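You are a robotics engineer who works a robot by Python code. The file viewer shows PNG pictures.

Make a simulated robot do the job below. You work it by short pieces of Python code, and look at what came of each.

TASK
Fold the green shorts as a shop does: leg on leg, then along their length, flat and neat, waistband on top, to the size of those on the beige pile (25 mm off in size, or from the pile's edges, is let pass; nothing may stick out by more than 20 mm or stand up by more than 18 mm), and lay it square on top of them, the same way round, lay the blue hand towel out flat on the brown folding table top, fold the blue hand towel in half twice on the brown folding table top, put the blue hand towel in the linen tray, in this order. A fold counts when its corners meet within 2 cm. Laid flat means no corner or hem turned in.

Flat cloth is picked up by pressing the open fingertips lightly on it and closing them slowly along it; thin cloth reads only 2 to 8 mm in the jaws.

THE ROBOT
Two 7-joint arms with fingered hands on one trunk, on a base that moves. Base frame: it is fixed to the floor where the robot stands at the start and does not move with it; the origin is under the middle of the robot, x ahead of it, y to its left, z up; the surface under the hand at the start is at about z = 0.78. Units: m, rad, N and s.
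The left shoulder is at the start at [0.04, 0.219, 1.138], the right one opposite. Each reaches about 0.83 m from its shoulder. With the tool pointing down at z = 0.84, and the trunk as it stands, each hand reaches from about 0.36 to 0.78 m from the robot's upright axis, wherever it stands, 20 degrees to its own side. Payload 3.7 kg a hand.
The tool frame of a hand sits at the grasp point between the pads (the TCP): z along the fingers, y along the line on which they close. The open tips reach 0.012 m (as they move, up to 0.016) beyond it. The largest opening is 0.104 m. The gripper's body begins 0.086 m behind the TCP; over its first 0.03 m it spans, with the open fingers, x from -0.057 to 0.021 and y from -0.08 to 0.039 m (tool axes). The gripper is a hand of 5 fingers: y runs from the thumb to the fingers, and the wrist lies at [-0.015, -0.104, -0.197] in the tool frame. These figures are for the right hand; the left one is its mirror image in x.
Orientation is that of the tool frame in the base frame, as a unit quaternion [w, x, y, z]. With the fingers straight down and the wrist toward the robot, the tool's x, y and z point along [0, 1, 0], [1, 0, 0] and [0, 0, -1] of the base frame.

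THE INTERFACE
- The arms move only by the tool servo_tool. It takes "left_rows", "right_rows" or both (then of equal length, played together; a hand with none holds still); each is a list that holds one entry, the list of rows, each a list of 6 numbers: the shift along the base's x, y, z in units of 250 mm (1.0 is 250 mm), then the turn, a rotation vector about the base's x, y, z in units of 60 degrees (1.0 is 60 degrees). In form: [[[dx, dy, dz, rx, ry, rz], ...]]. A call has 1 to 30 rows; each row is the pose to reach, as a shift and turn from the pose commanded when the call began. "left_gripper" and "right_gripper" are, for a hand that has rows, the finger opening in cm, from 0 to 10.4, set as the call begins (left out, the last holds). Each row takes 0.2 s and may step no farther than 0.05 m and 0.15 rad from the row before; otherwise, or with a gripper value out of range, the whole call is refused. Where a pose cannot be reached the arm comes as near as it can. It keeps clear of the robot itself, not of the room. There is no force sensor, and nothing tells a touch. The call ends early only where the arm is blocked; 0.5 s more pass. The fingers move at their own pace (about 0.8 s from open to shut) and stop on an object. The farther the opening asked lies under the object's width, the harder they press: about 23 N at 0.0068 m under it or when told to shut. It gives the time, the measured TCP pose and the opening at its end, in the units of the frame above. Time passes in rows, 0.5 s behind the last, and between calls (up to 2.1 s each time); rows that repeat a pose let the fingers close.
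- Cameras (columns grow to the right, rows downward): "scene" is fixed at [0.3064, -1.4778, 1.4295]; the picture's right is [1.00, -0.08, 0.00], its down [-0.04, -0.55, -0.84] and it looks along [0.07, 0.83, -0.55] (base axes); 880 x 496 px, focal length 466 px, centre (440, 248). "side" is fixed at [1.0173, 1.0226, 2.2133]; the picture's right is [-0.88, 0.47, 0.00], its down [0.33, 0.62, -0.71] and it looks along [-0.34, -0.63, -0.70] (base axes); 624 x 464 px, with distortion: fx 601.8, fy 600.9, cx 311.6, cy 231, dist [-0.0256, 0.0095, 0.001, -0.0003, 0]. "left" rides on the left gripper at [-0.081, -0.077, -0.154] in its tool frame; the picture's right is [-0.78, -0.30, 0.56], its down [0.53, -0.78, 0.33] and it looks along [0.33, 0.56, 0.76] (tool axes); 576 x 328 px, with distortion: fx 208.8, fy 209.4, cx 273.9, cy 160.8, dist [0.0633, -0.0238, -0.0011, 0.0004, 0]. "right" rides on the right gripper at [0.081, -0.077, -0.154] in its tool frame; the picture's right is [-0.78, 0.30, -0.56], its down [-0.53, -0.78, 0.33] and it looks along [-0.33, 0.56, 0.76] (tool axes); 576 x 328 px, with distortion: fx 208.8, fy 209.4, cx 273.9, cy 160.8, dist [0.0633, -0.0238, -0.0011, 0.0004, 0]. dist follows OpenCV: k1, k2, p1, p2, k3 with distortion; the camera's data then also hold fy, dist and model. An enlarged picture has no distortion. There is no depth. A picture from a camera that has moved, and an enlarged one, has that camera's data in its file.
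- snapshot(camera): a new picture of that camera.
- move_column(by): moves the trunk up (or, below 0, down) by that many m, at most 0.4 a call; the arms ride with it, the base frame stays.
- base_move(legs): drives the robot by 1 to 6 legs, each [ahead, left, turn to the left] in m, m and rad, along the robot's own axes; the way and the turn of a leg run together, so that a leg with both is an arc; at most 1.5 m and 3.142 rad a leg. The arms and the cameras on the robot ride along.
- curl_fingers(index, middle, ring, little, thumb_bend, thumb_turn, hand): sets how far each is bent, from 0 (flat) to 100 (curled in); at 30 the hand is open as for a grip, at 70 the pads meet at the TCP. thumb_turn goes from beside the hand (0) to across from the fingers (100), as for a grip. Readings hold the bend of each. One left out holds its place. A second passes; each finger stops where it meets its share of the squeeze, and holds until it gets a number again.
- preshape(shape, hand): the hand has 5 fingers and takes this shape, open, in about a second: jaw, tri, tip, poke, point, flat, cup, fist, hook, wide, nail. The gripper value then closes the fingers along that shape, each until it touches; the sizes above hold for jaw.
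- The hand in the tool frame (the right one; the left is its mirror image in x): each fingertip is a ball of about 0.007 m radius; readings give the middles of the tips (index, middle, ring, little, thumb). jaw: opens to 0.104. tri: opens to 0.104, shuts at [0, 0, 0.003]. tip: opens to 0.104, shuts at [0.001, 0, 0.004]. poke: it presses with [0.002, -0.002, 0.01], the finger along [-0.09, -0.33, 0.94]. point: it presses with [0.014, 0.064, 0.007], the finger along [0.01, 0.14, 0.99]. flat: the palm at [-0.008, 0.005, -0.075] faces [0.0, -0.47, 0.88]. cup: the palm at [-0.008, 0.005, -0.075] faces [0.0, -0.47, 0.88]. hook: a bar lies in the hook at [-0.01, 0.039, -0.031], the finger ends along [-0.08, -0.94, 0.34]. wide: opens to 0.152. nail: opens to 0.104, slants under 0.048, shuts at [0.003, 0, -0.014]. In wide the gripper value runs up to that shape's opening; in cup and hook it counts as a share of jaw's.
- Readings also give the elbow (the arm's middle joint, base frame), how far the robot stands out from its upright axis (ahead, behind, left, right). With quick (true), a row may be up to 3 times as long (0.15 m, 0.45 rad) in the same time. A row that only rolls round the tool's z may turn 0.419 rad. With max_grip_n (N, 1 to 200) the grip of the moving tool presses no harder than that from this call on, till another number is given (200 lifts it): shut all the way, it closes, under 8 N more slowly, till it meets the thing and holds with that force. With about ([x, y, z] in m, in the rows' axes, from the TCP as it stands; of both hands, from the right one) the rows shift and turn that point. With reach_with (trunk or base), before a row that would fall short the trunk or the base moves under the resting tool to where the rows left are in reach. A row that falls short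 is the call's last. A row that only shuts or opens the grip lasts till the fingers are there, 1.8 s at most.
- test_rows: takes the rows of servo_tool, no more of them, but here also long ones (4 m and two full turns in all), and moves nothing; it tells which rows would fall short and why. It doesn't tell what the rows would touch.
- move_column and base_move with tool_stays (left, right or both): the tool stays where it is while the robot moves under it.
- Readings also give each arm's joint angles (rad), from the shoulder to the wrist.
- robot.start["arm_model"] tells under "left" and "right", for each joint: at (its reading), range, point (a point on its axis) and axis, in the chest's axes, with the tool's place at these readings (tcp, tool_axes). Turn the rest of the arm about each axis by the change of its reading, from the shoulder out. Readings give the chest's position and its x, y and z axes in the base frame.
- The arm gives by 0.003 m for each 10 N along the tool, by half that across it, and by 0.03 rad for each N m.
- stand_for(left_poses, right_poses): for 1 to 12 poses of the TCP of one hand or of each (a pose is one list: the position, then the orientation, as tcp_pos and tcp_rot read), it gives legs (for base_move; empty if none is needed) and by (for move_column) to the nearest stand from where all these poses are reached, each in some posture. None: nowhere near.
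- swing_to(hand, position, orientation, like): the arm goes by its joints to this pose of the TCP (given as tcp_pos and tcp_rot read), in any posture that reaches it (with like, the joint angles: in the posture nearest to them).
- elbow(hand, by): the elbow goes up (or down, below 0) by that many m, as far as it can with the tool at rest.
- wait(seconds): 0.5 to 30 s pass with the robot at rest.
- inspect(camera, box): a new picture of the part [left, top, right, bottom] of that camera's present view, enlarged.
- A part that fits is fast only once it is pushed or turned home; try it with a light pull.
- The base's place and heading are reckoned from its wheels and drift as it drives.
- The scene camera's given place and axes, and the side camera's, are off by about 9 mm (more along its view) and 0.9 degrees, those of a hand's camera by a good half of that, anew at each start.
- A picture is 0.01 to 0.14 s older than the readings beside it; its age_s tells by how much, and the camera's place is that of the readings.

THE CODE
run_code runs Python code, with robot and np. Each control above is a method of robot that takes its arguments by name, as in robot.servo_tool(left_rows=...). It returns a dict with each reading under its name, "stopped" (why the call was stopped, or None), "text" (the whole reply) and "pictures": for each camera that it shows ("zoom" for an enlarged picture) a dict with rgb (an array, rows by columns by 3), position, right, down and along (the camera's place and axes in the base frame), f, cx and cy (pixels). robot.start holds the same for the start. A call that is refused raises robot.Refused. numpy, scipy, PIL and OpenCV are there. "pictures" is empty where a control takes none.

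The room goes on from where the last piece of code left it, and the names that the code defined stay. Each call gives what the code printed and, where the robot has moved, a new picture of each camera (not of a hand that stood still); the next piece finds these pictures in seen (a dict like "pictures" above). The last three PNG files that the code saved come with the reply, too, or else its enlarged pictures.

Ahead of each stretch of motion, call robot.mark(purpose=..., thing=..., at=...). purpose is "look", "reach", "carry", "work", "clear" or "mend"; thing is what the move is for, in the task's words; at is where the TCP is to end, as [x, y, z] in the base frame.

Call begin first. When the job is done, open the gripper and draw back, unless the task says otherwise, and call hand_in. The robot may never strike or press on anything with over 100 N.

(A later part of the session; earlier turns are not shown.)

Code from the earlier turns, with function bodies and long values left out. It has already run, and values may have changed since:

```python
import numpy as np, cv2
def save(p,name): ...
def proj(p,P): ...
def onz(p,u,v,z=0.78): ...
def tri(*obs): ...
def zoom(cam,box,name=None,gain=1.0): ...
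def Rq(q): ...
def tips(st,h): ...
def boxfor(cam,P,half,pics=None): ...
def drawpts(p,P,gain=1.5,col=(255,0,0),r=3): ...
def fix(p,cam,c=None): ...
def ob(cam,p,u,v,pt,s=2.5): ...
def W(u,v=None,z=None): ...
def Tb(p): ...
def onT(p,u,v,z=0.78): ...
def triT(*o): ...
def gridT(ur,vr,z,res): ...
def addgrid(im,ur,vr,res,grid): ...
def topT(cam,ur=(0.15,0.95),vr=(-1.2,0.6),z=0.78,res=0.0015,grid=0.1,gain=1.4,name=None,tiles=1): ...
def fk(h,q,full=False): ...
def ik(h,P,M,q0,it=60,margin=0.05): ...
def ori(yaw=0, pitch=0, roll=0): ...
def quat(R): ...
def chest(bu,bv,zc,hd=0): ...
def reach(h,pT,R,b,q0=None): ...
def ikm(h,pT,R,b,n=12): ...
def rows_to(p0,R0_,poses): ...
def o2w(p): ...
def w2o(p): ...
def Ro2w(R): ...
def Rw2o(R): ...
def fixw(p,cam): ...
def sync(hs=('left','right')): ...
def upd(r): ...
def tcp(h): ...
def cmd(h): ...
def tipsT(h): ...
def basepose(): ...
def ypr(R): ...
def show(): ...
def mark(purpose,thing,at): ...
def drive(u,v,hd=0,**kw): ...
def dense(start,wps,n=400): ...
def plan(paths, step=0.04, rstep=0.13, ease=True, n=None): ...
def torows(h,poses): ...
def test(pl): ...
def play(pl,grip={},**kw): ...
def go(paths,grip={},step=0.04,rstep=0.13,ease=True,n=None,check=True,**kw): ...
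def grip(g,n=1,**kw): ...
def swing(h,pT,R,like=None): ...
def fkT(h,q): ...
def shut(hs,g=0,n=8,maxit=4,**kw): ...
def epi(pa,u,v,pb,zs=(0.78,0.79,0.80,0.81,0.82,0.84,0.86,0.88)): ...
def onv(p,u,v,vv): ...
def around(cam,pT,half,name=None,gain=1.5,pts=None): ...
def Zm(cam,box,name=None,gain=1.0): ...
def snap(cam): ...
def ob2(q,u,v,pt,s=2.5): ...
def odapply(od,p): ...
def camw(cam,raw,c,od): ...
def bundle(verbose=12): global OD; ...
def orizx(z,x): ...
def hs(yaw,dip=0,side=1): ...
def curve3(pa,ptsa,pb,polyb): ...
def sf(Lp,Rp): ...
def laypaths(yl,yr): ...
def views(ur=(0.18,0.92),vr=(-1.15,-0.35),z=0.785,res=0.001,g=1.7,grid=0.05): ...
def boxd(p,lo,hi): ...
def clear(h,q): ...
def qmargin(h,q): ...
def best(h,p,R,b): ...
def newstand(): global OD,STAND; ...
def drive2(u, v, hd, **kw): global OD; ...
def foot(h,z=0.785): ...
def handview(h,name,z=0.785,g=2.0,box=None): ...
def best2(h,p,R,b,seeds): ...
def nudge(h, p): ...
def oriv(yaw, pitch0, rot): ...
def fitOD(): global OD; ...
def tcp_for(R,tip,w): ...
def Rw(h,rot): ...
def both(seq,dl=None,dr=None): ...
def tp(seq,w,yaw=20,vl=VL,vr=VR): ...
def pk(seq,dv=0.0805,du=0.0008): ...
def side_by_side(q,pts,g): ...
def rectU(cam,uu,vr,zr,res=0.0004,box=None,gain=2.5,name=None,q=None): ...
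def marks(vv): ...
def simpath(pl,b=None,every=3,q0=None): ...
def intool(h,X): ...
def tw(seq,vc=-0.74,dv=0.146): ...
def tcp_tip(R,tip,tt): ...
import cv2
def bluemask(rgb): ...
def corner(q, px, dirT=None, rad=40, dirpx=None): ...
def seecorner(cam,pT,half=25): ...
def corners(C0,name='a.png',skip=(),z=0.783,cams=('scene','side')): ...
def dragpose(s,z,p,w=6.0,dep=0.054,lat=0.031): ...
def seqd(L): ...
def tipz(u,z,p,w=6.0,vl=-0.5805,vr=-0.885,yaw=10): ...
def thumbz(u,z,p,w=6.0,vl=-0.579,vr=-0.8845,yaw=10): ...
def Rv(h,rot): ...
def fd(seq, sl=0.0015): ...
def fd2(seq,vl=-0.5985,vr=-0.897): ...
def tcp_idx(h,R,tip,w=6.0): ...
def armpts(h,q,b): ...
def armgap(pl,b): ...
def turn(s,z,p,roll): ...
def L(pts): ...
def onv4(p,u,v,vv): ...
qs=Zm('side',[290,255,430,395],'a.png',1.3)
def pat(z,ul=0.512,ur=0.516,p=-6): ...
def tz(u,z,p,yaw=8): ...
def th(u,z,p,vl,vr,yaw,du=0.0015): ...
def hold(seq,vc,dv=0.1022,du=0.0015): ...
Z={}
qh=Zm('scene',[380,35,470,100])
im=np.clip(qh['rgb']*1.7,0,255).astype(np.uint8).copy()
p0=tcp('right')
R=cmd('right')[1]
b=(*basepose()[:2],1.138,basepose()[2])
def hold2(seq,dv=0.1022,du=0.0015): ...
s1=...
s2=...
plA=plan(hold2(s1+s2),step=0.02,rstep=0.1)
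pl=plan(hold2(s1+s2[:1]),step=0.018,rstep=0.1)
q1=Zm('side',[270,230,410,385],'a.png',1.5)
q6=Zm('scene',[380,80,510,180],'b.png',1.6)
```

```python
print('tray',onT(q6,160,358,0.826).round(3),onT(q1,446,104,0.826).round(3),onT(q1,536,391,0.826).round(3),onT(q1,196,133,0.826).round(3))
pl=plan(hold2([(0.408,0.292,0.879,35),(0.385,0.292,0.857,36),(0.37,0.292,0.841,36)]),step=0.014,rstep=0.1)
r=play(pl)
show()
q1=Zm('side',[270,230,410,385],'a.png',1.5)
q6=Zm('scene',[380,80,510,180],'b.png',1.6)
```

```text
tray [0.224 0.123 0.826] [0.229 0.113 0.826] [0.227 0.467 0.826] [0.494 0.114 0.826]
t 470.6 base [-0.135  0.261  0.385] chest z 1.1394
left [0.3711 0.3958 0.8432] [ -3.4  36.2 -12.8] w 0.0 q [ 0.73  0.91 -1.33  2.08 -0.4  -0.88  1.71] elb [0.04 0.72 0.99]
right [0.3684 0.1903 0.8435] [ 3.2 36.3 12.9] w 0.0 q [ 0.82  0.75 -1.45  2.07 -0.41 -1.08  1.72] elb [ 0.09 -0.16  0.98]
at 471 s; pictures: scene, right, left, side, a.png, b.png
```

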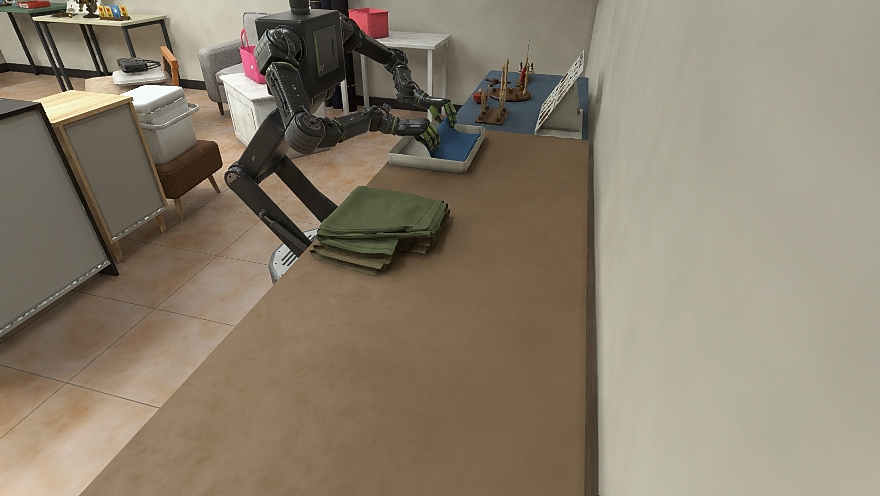

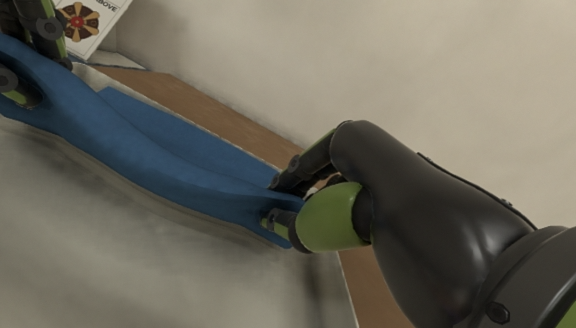

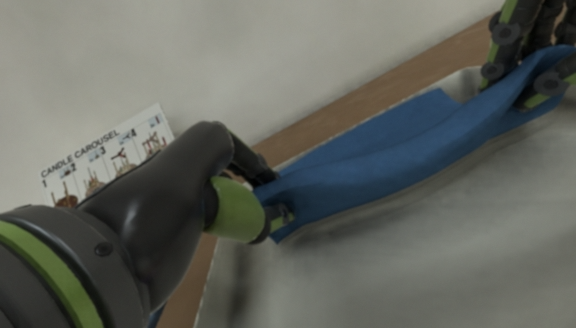

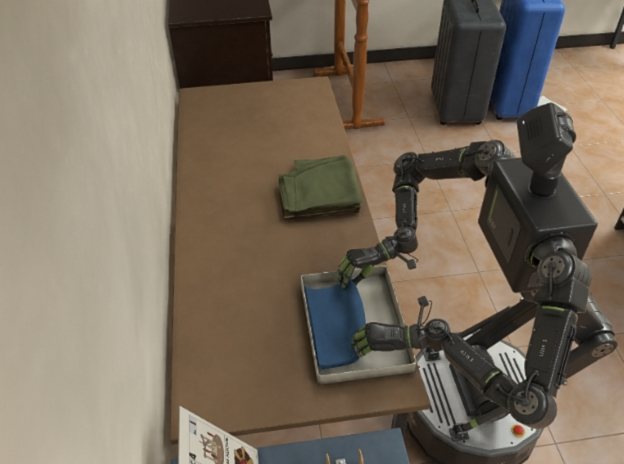

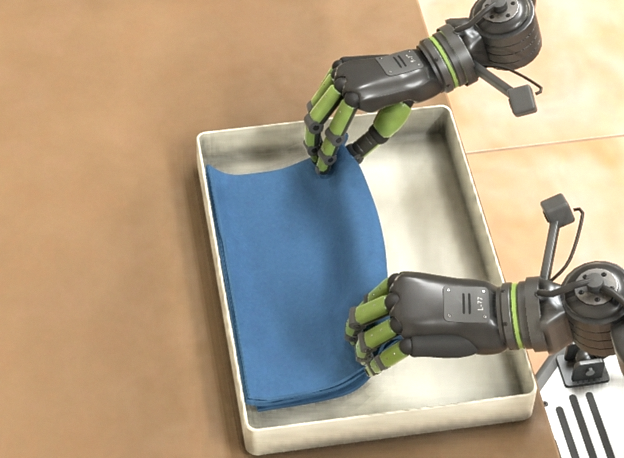

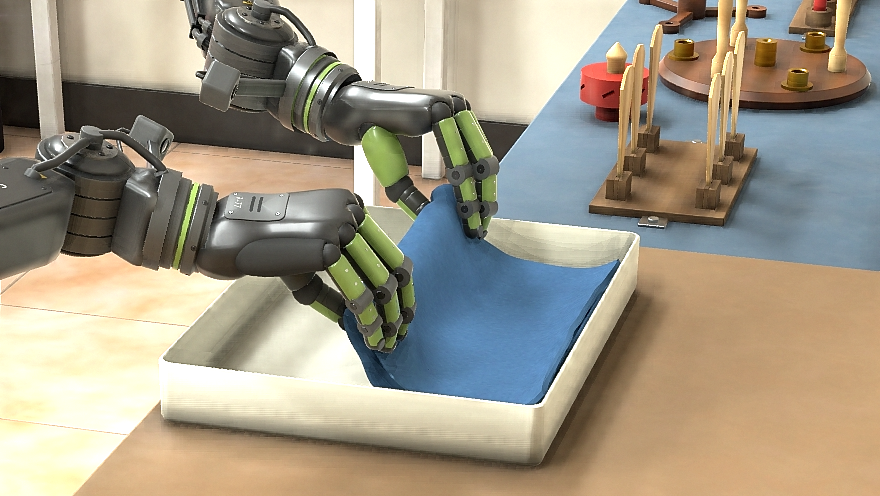

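```python
pl=plan(hold2([(0.357,0.292,0.826,36),(0.344,0.292,0.814,36),(0.330,0.292,0.809,36)]),step=0.012,rstep=0.1)
r=play(pl)
show();print(tipsT('left').round(4));print(tipsT('right').round(4))
q1=Zm('side',[290,255,420,385],'a.png',1.5)
q6=Zm('scene',[380,100,495,180],'b.png',1.6)
q7=Zm('side',[308,335,378,385],'c.png',1.6)
```

```text
t 472.3 base [-0.135  0.261  0.385] chest z 1.1399
left [0.33   0.3956 0.8135] [ -3.4  36.3 -12.6] w 0.0 q [ 0.6   0.93 -1.35  2.12 -0.58 -0.92  1.79] elb [0.02 0.72 0.97]
right [0.3266 0.1885 0.8138] [ 3.3 36.6 13. ] w 0.0 q [ 0.69  0.76 -1.48  2.11 -0.58 -1.12  1.77] elb [ 0.06 -0.16  0.95]
[[0.3379 0.3895 0.8148]
 [0.3382 0.4025 0.811 ]
 [0.335  0.4215 0.8088]
 [0.3328 0.4397 0.8167]
 [0.3208 0.3946 0.802 ]]
[[0.3326 0.1974 0.815 ]
 [0.3362 0.1792 0.813 ]
 [0.3333 0.1616 0.8086]
 [0.3295 0.1438 0.8166]
 [0.3167 0.1894 0.8032]]
at 472 s; pictures: scene, right, left, side, a.png, b.png, c.png
```

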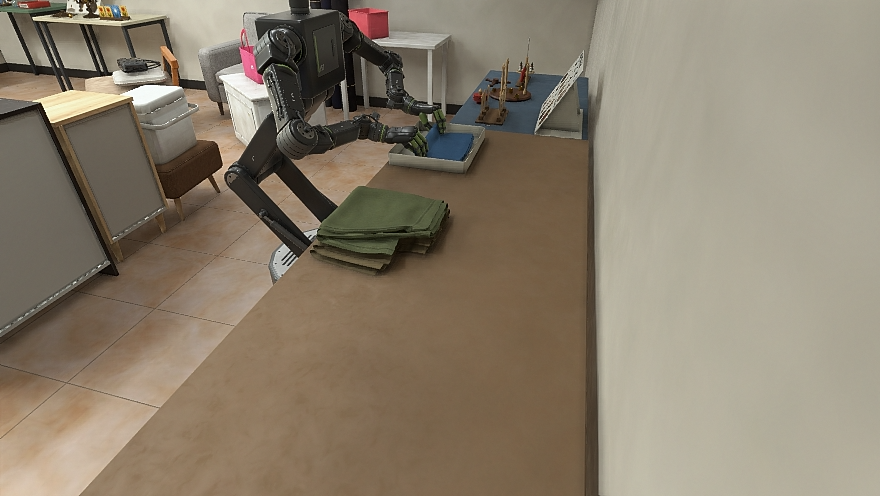

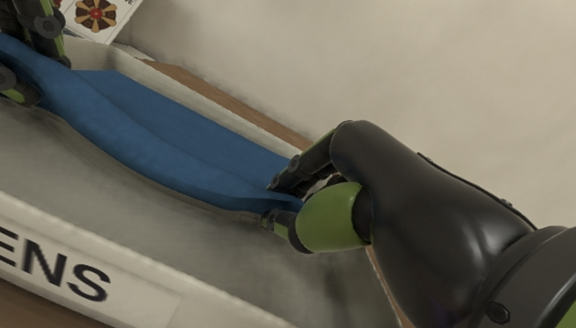

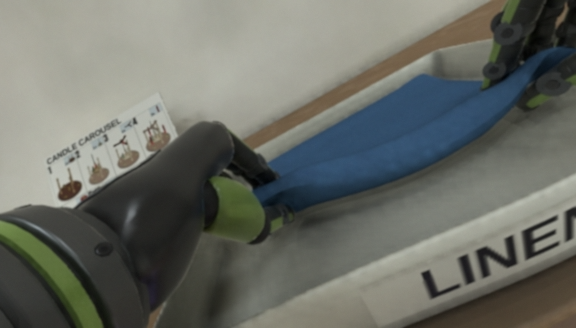

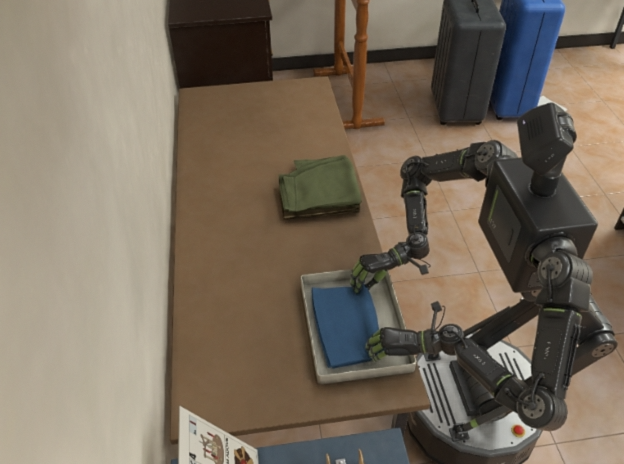

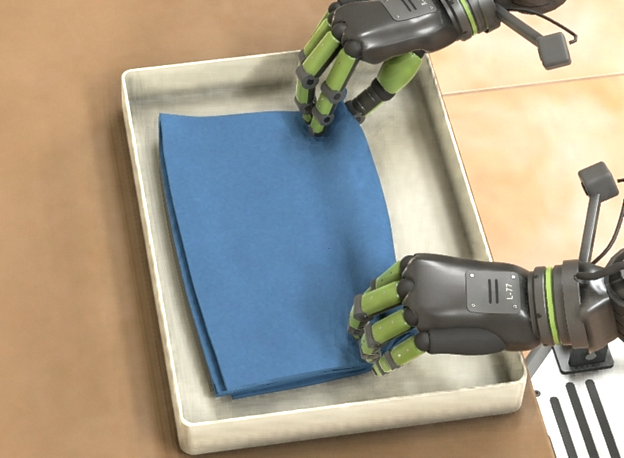

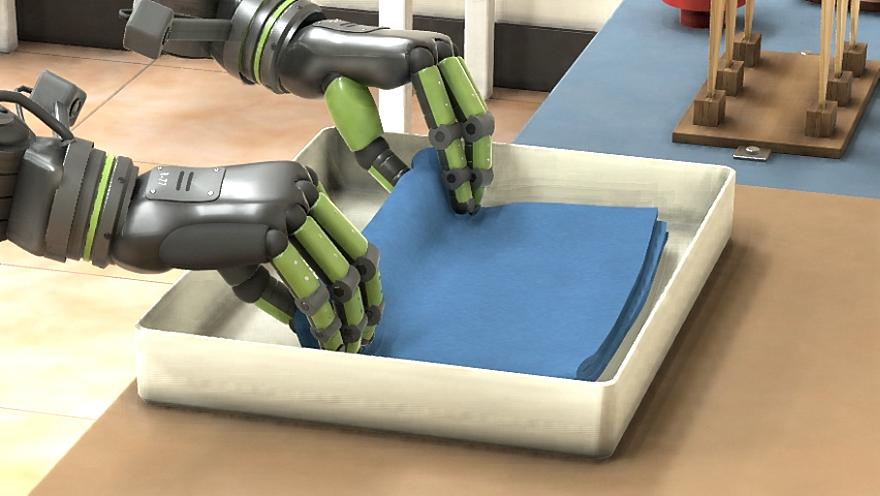

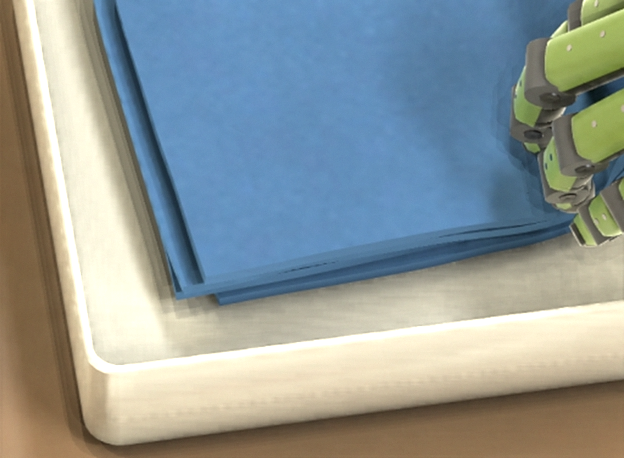

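```python
def thr(seq,w=4.0,vl=0.3945,vr=0.1895):
    out={'left':[],'right':[]}
    for u,z,p in seq:
        for h,vv,du in(('left',vl,0.0015),('right',vr,-0.0015)):
            R=Rv(h,p-80);out[h].append((np.array([u+du,vv,z])-Tb(R.apply([0,-(w/200+0.007),0.002])),R))
    return out
seq=[(0.3095,0.796,36),(0.309,0.798,36),(0.308,0.7995,35.5),(0.305,0.80,34.5),(0.299,0.801,32),(0.291,0.805,29),(0.283,0.812,26),(0.277,0.824,24),(0.272,0.843,22),(0.269,0.866,21),(0.268,0.885,20)]
pl=thr(seq)
print([p.round(3).tolist() for p,R in pl['left']]);simpath(pl,b,every=0);print(armgap(pl,b))
mark('clear','blue hand towel',tuple(pl['left'][-1][0]))
r=play(pl,{'left':4,'right':4})
show()
q1=Zm('side',[290,255,420,385],'a.png',1.5)
q6=Zm('scene',[380,100,495,180],'b.png',1.6)
q7=Zm('side',[308,330,398,385],'c.png',1.6)
```

```text
[[0.332, 0.394, 0.814], [0.331, 0.394, 0.816], [0.33, 0.394, 0.817], [0.328, 0.394, 0.817], [0.322, 0.394, 0.817], [0.315, 0.394, 0.82], [0.308, 0.394, 0.826], [0.302, 0.394, 0.837], [0.298, 0.394, 0.855], [0.295, 0.394, 0.878], [0.294, 0.394, 0.896]]
left maxerr 0.0002 min elbow z 0.97 min clear 0.116 end [ 0.91  1.02 -1.3   2.42  0.18 -1.17  1.51]
right maxerr 0.0003 min elbow z 0.954 min clear 0.103 end [ 0.94  0.8  -1.35  2.4   0.12 -1.37  1.54]
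0.083
t 474.8 base [-0.135  0.261  0.385] chest z 1.1396
left [0.2946 0.3956 0.8981] [ -2.9  20.  -13.6] w 0.0419 q [ 0.92  1.03 -1.3   2.43  0.19 -1.16  1.5 ] elb [0.04 0.74 1.04]
right [0.2897 0.1903 0.8993] [ 2.9 20.5 13.8] w 0.0406 q [ 0.94  0.79 -1.36  2.42  0.12 -1.4   1.55] elb [ 0.1  -0.17  1.01]
at 475 s; pictures: scene, right, left, side, a.png, b.png, c.png
```

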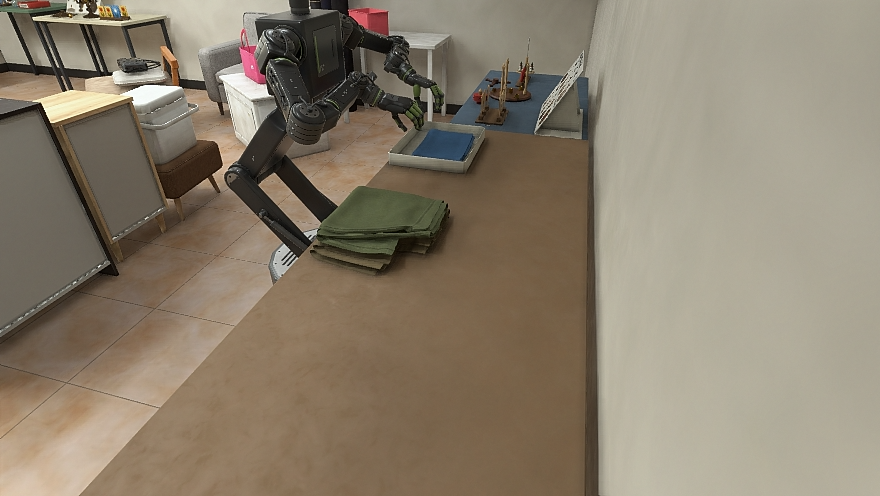

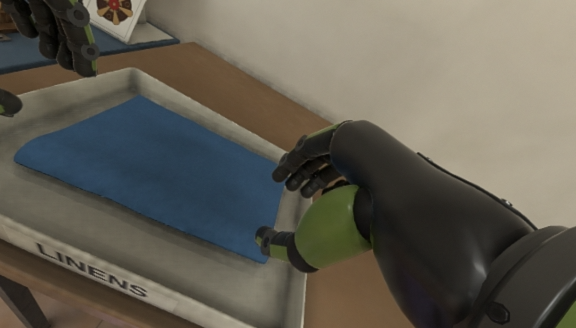

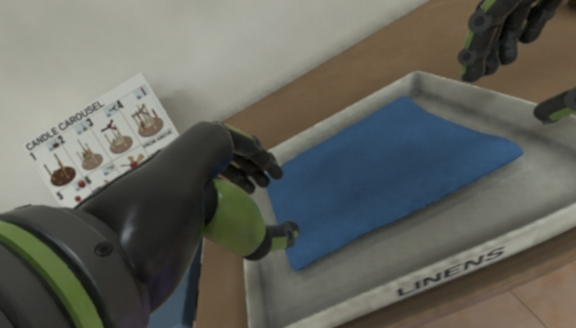

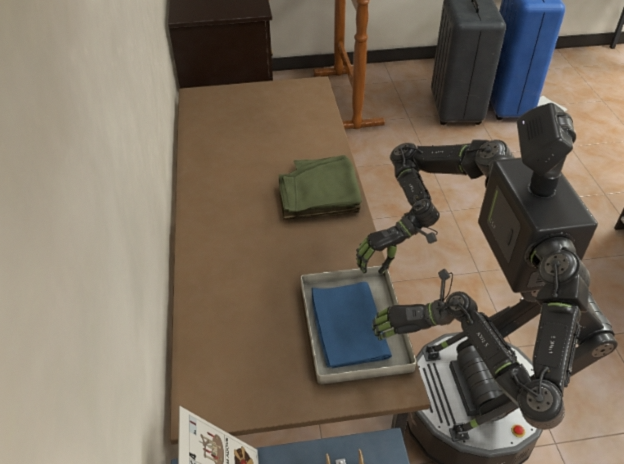

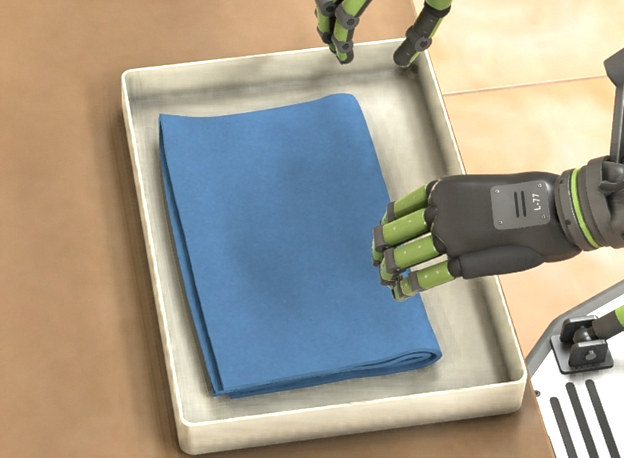

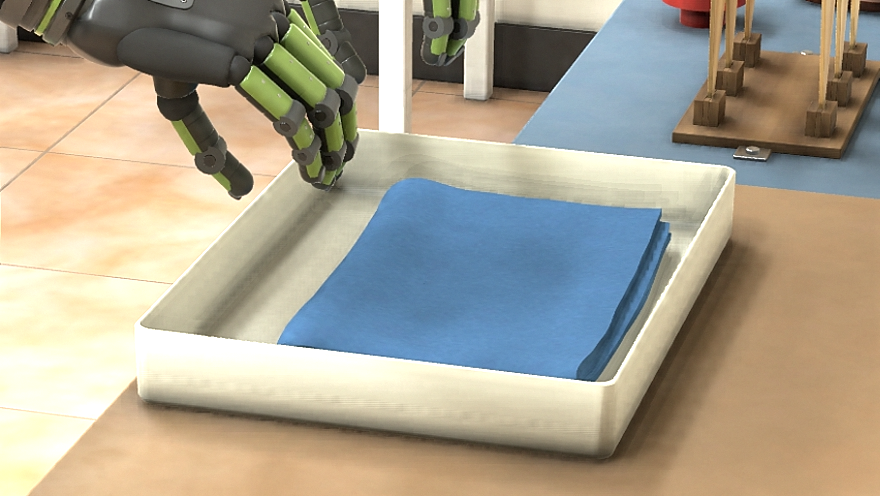

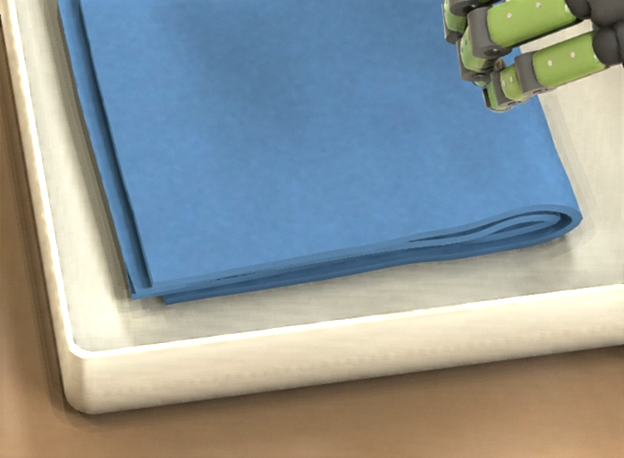

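```python
qa=Zm('side',[318,356,346,376],'a.png',1.7)
qb=Zm('scene',[462,126,484,146],'b.png',1.7)
qc=Zm('scene',[452,148,474,168],'c.png',1.7)
```

```text
at 475 s; pictures: a.png, b.png, c.png
```

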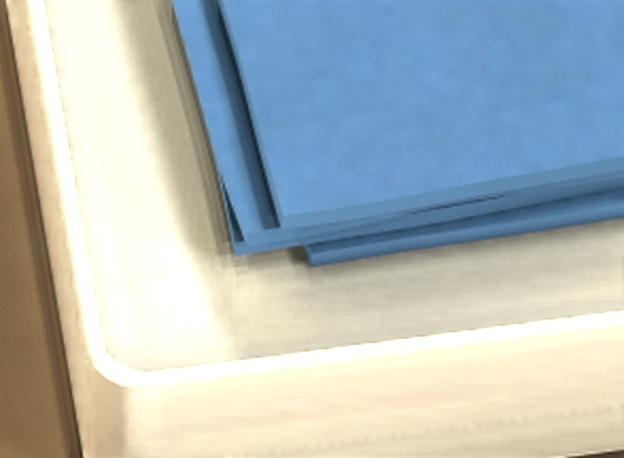

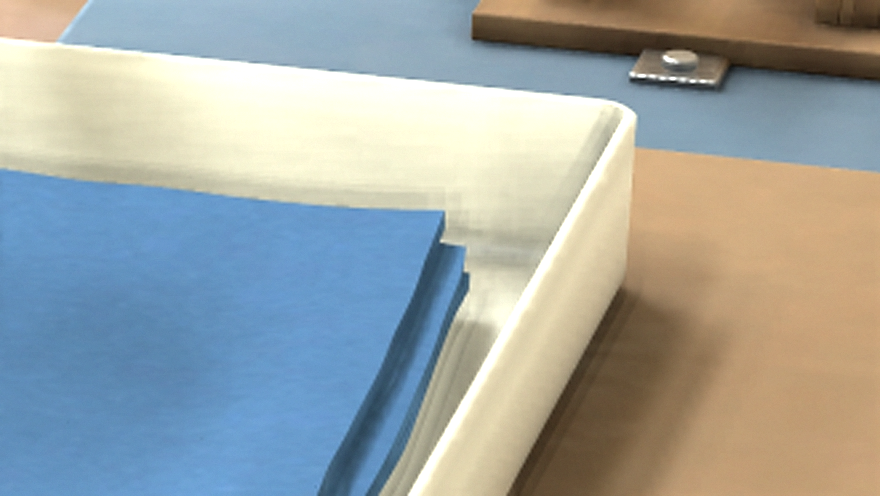

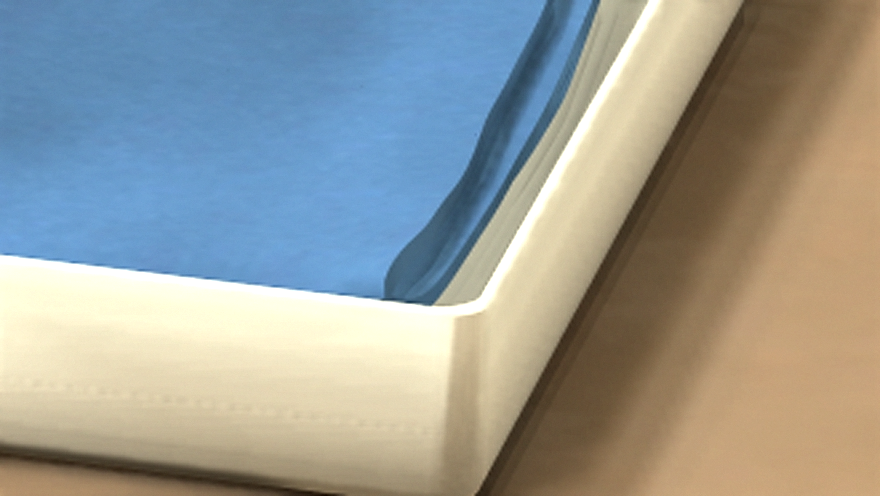

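```python
for nm,a,c in(('L4',(280,221),(444,222)),('L3',(243,240),(465,256)),('L2',(233,249),(468,283))):
    print(nm,triT((qa,*a),(qb,*c)))
for z in(0.785,0.788,0.791): print('L1',onT(qa,310,260,z).round(4))
qd=Zm('left',[380,75,450,135],'a.png',2.0)
qe=Zm('side',[304,278,332,298],'b.png',1.7)
qf=Zm('right',[105,75,175,130],'c.png',2.0)
```

```text
L4 (array([0.4543, 0.4303, 0.8064]), [0.0002, 0.0002])
L3 (array([0.4604, 0.4286, 0.7991]), [0.0004, 0.0004])
L2 (array([0.4618, 0.4265, 0.7933]), [0.0003, 0.0003])
L1 [0.4482 0.4257 0.785 ]
L1 [0.4485 0.4275 0.788 ]
L1 [0.4489 0.4294 0.791 ]
at 475 s; pictures: a.png, b.png, c.png
```

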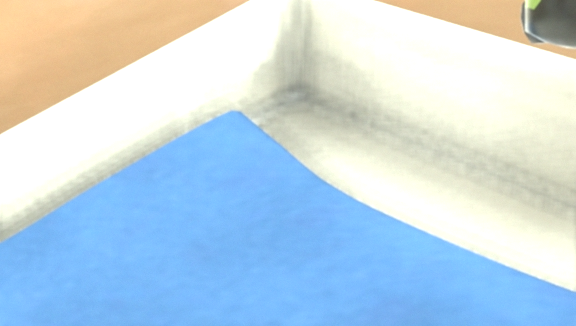

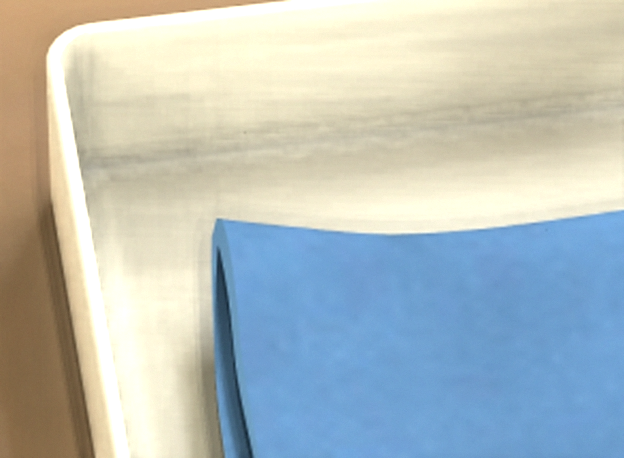

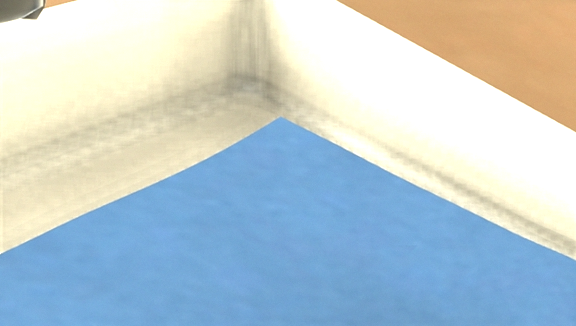

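```python
print('upper R',triT((qe,220,220),(qd,236,111)))
qg=Zm('right',[250,140,330,260],'a.png',2.2)
q1=Zm('side',[265,145,375,230],'b.png',1.7)
q6=Zm('scene',[300,175,460,285],'c.png',1.7)
```

```text
upper R (array([0.4647, 0.1568, 0.8093]), [0.0026, 0.0026])
at 475 s; pictures: a.png, b.png, c.png
```

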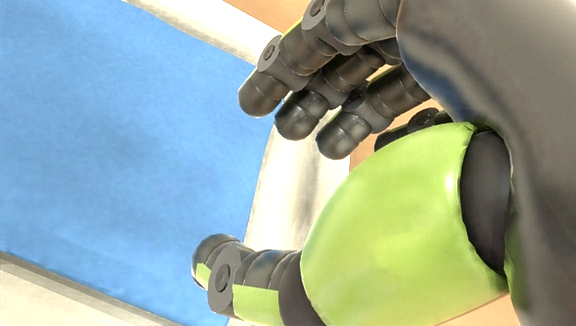

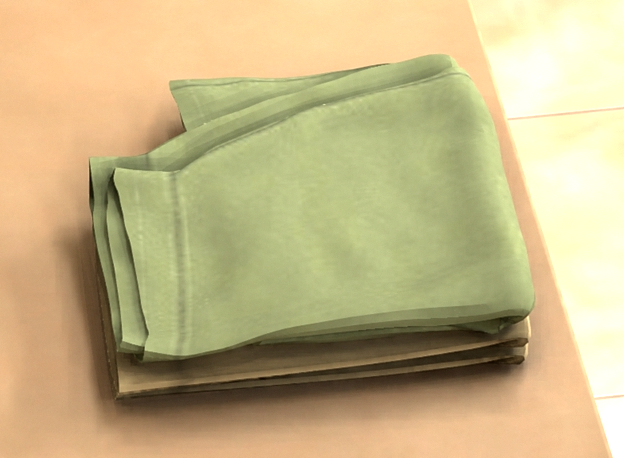

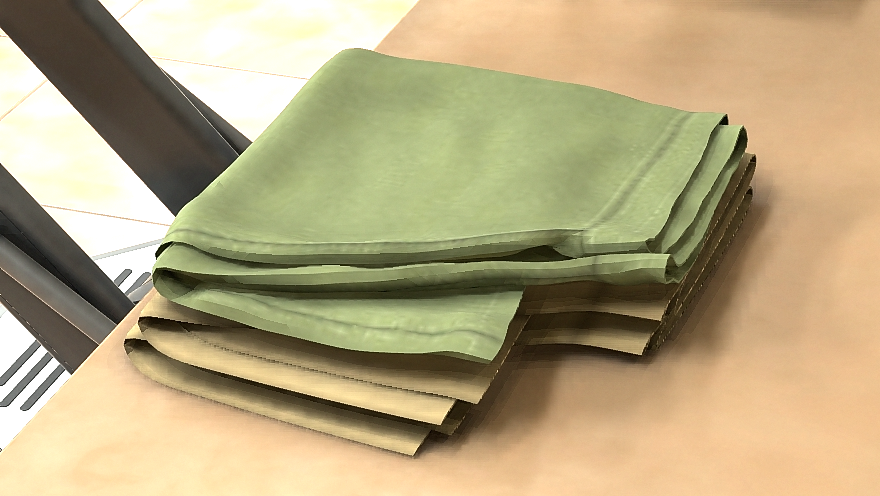

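```python
P={'left':[(np.array([0.30,0.45,0.935]),ori(-8,30,-8)),(np.array([0.30,0.56,0.965]),ori(-10,35,0))],
   'right':[(np.array([0.30,0.11,0.935]),ori(8,30,8)),(np.array([0.30,-0.02,0.965]),ori(10,35,0))]}
pl=plan(P,step=0.035,rstep=0.1);print(len(pl['left']));simpath(pl,b,every=3)
```

```text
8
left 0 [ 0.92  1.06 -1.29  2.43  0.17 -1.14  1.5 ] 0.0 elb [0.04 0.75 1.04]
left 3 [ 0.91  1.33 -1.25  2.46  0.08 -0.89  1.47] 0.0051 elb [-0.02  0.79  1.08]
left 6 [ 0.89  1.61 -1.23  2.45 -0.02 -0.66  1.55] 0.0001 elb [-0.09  0.8   1.14]
left 7 [ 0.89  1.65 -1.23  2.43 -0.06 -0.61  1.58] 0.0002 elb [-0.1   0.8   1.15]
left maxerr 0.0051 min elbow z 1.037 min clear 0.119 end [ 0.89  1.65 -1.23  2.43 -0.06 -0.61  1.58]
right 0 [ 0.95  0.86 -1.35  2.42  0.12 -1.34  1.53] 0.0001 elb [ 0.09 -0.18  1.01]
right 3 [ 0.97  1.23 -1.32  2.46  0.06 -1.    1.49] 0.0115 elb [ 0.01 -0.25  1.07]
right 6 [ 0.97  1.58 -1.32  2.46 -0.02 -0.71  1.55] 0.0037 elb [-0.08 -0.27  1.13]
right 7 [ 0.97  1.63 -1.32  2.46 -0.06 -0.67  1.58] 0.0002 elb [-0.09 -0.27  1.14]
right maxerr 0.0125 min elbow z 1.014 min clear 0.103 end [ 0.97  1.63 -1.32  2.46 -0.06 -0.67  1.58]
at 475 s; pictures: none, as the robot has not moved
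```

```python
P={'left':[(np.array([0.312,0.45,0.925]),ori(-6,32,-8)),(np.array([0.315,0.57,0.95]),ori(-6,45,0))],
   'right':[(np.array([0.312,0.11,0.925]),ori(6,32,8)),(np.array([0.315,-0.02,0.95]),ori(6,45,0))]}
pl=plan(P,step=0.035,rstep=0.1);simpath(pl,b,every=0)
assert test(pl)
mark('clear','blue hand towel',(0.315,0.57,0.95))
r=play(pl,{'left':9,'right':9})
show()
for h,nm in(('right','a.png'),('left','b.png')):
    s=snap(h);c=proj(s,W(np.array([[0.29,0.15,0.79],[0.47,0.15,0.79],[0.47,0.43,0.79],[0.29,0.43,0.79]])));print(c.round(0).tolist())
    lo=np.nanmin(c,0)-15;hi=np.nanmax(c,0)+15
    Z[h]=Zm(h,[max(0,lo[0]),max(0,lo[1]),min(576,hi[0]),min(328,hi[1])],nm,2.0)
topT('side',ur=(0.18,0.56),vr=(0.07,0.52),z=0.80,res=0.0006,grid=0.05,name='c.png',gain=1.5,tiles=2)
```

```text
left maxerr 0.0003 min elbow z 1.035 min clear 0.12 end [ 0.72  1.58 -1.27  2.37 -0.6  -0.77  1.97]
right maxerr 0.0006 min elbow z 1.012 min clear 0.105 end [ 0.77  1.53 -1.33  2.42 -0.55 -0.85  1.89]
8 rows; ['every row is in reach']
t 477.6 base [-0.135  0.261  0.385] chest z 1.1401
left [0.314  0.5691 0.9522] [-6.7 44.8  0.3] w 0.0889 q [ 0.7   1.59 -1.24  2.37 -0.6  -0.74  1.97] elb [-0.09  0.8   1.14]
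right [ 0.3134 -0.0195  0.9546] [ 6.1 45.3  0.1] w 0.0908 q [ 0.71  1.53 -1.27  2.43 -0.56 -0.87  1.89] elb [-0.07 -0.27  1.12]
[[-50.0, 264.0], [108.0, 179.0], [nan, nan], [nan, nan]]
[[nan, nan], [617.0, 71.0], [420.0, 189.0], [559.0, 283.0]]
at 478 s; pictures: scene, right, left, side, a.png, b.png, c.png
```

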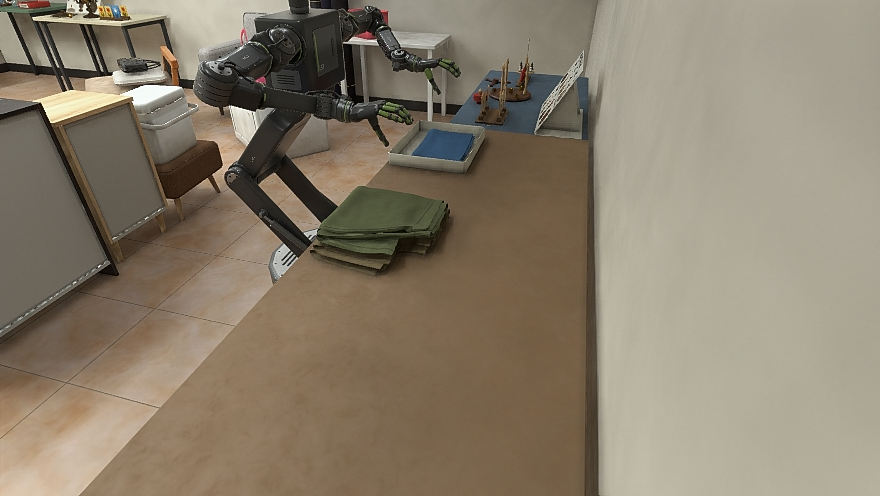

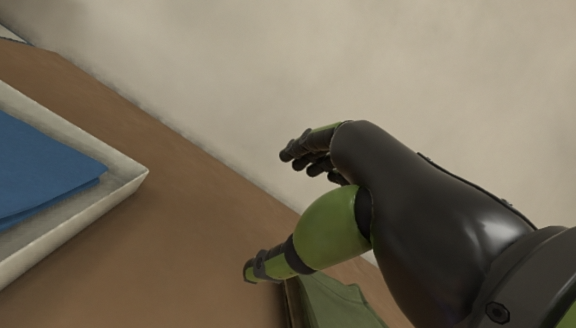

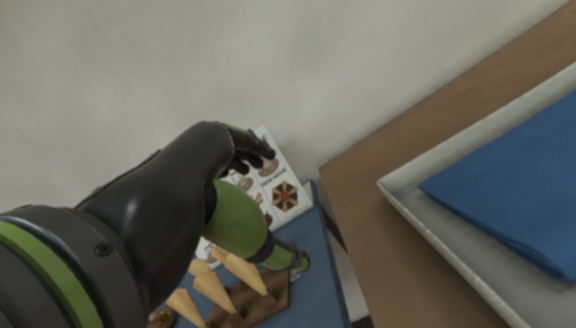

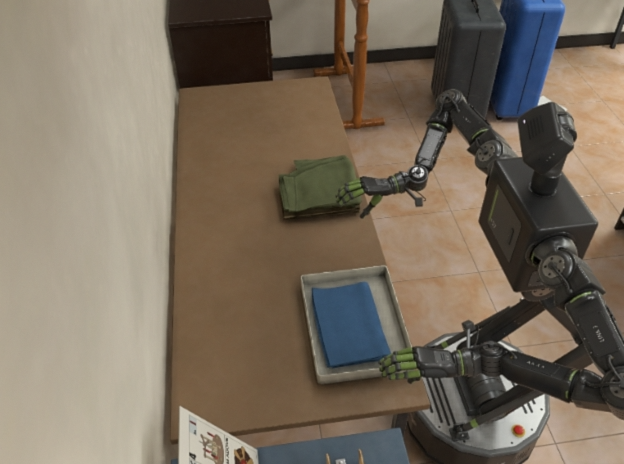

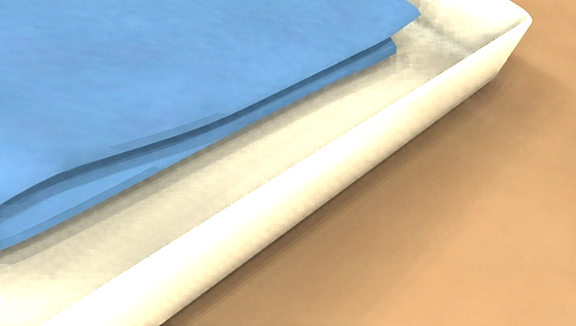

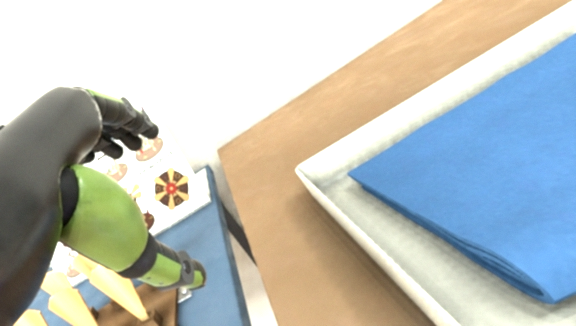

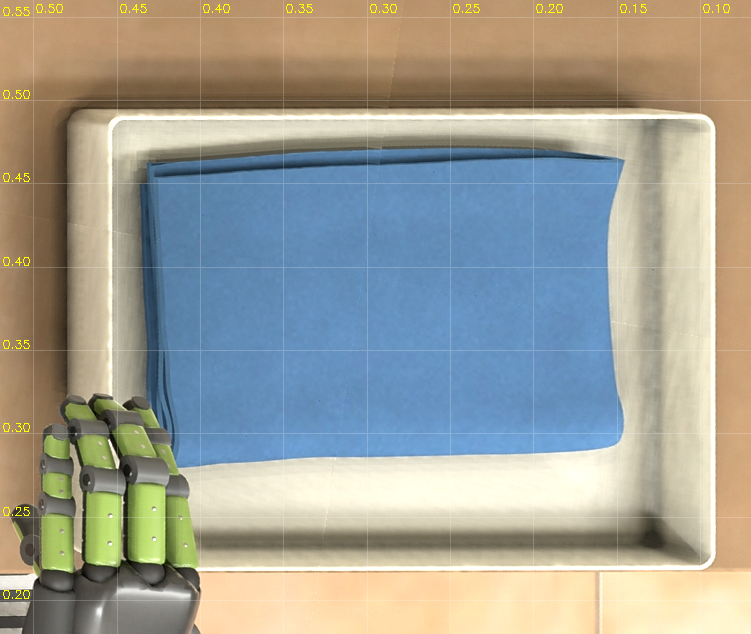

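```python
q=Z['right']
print('upper',triT((q,420,14),(qe,220,220),(qd,236,111)))
for z in (0.786,0.789,0.792): print('lower',onT(q,396,48,z).round(4))
qs2=Zm('side',[290,255,430,395]);print(np.abs(qs2['rgb'][20:80,100:420].astype(int)-qs['rgb'][20:80,100:420]).mean())
topT('scene',ur=(0.18,0.58),vr=(-0.53,-0.11),z=0.83,res=0.0006,grid=0.05,name='a.png',gain=1.6,tiles=2)
```

```text
upper (array([0.4651, 0.1558, 0.8081]), [0.0007, 0.0027, 0.0028])
lower [0.4625 0.1555 0.786 ]
lower [0.4582 0.154  0.789 ]
lower [0.4539 0.1525 0.792 ]
22.88798611111111
at 478 s; pictures: a.png
```

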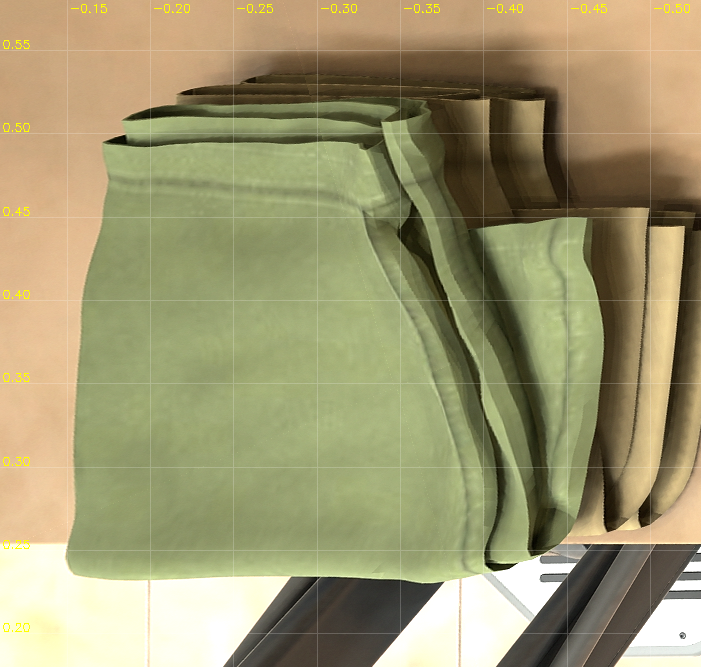

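Request:
hand_in()

```text
Handed in.
```

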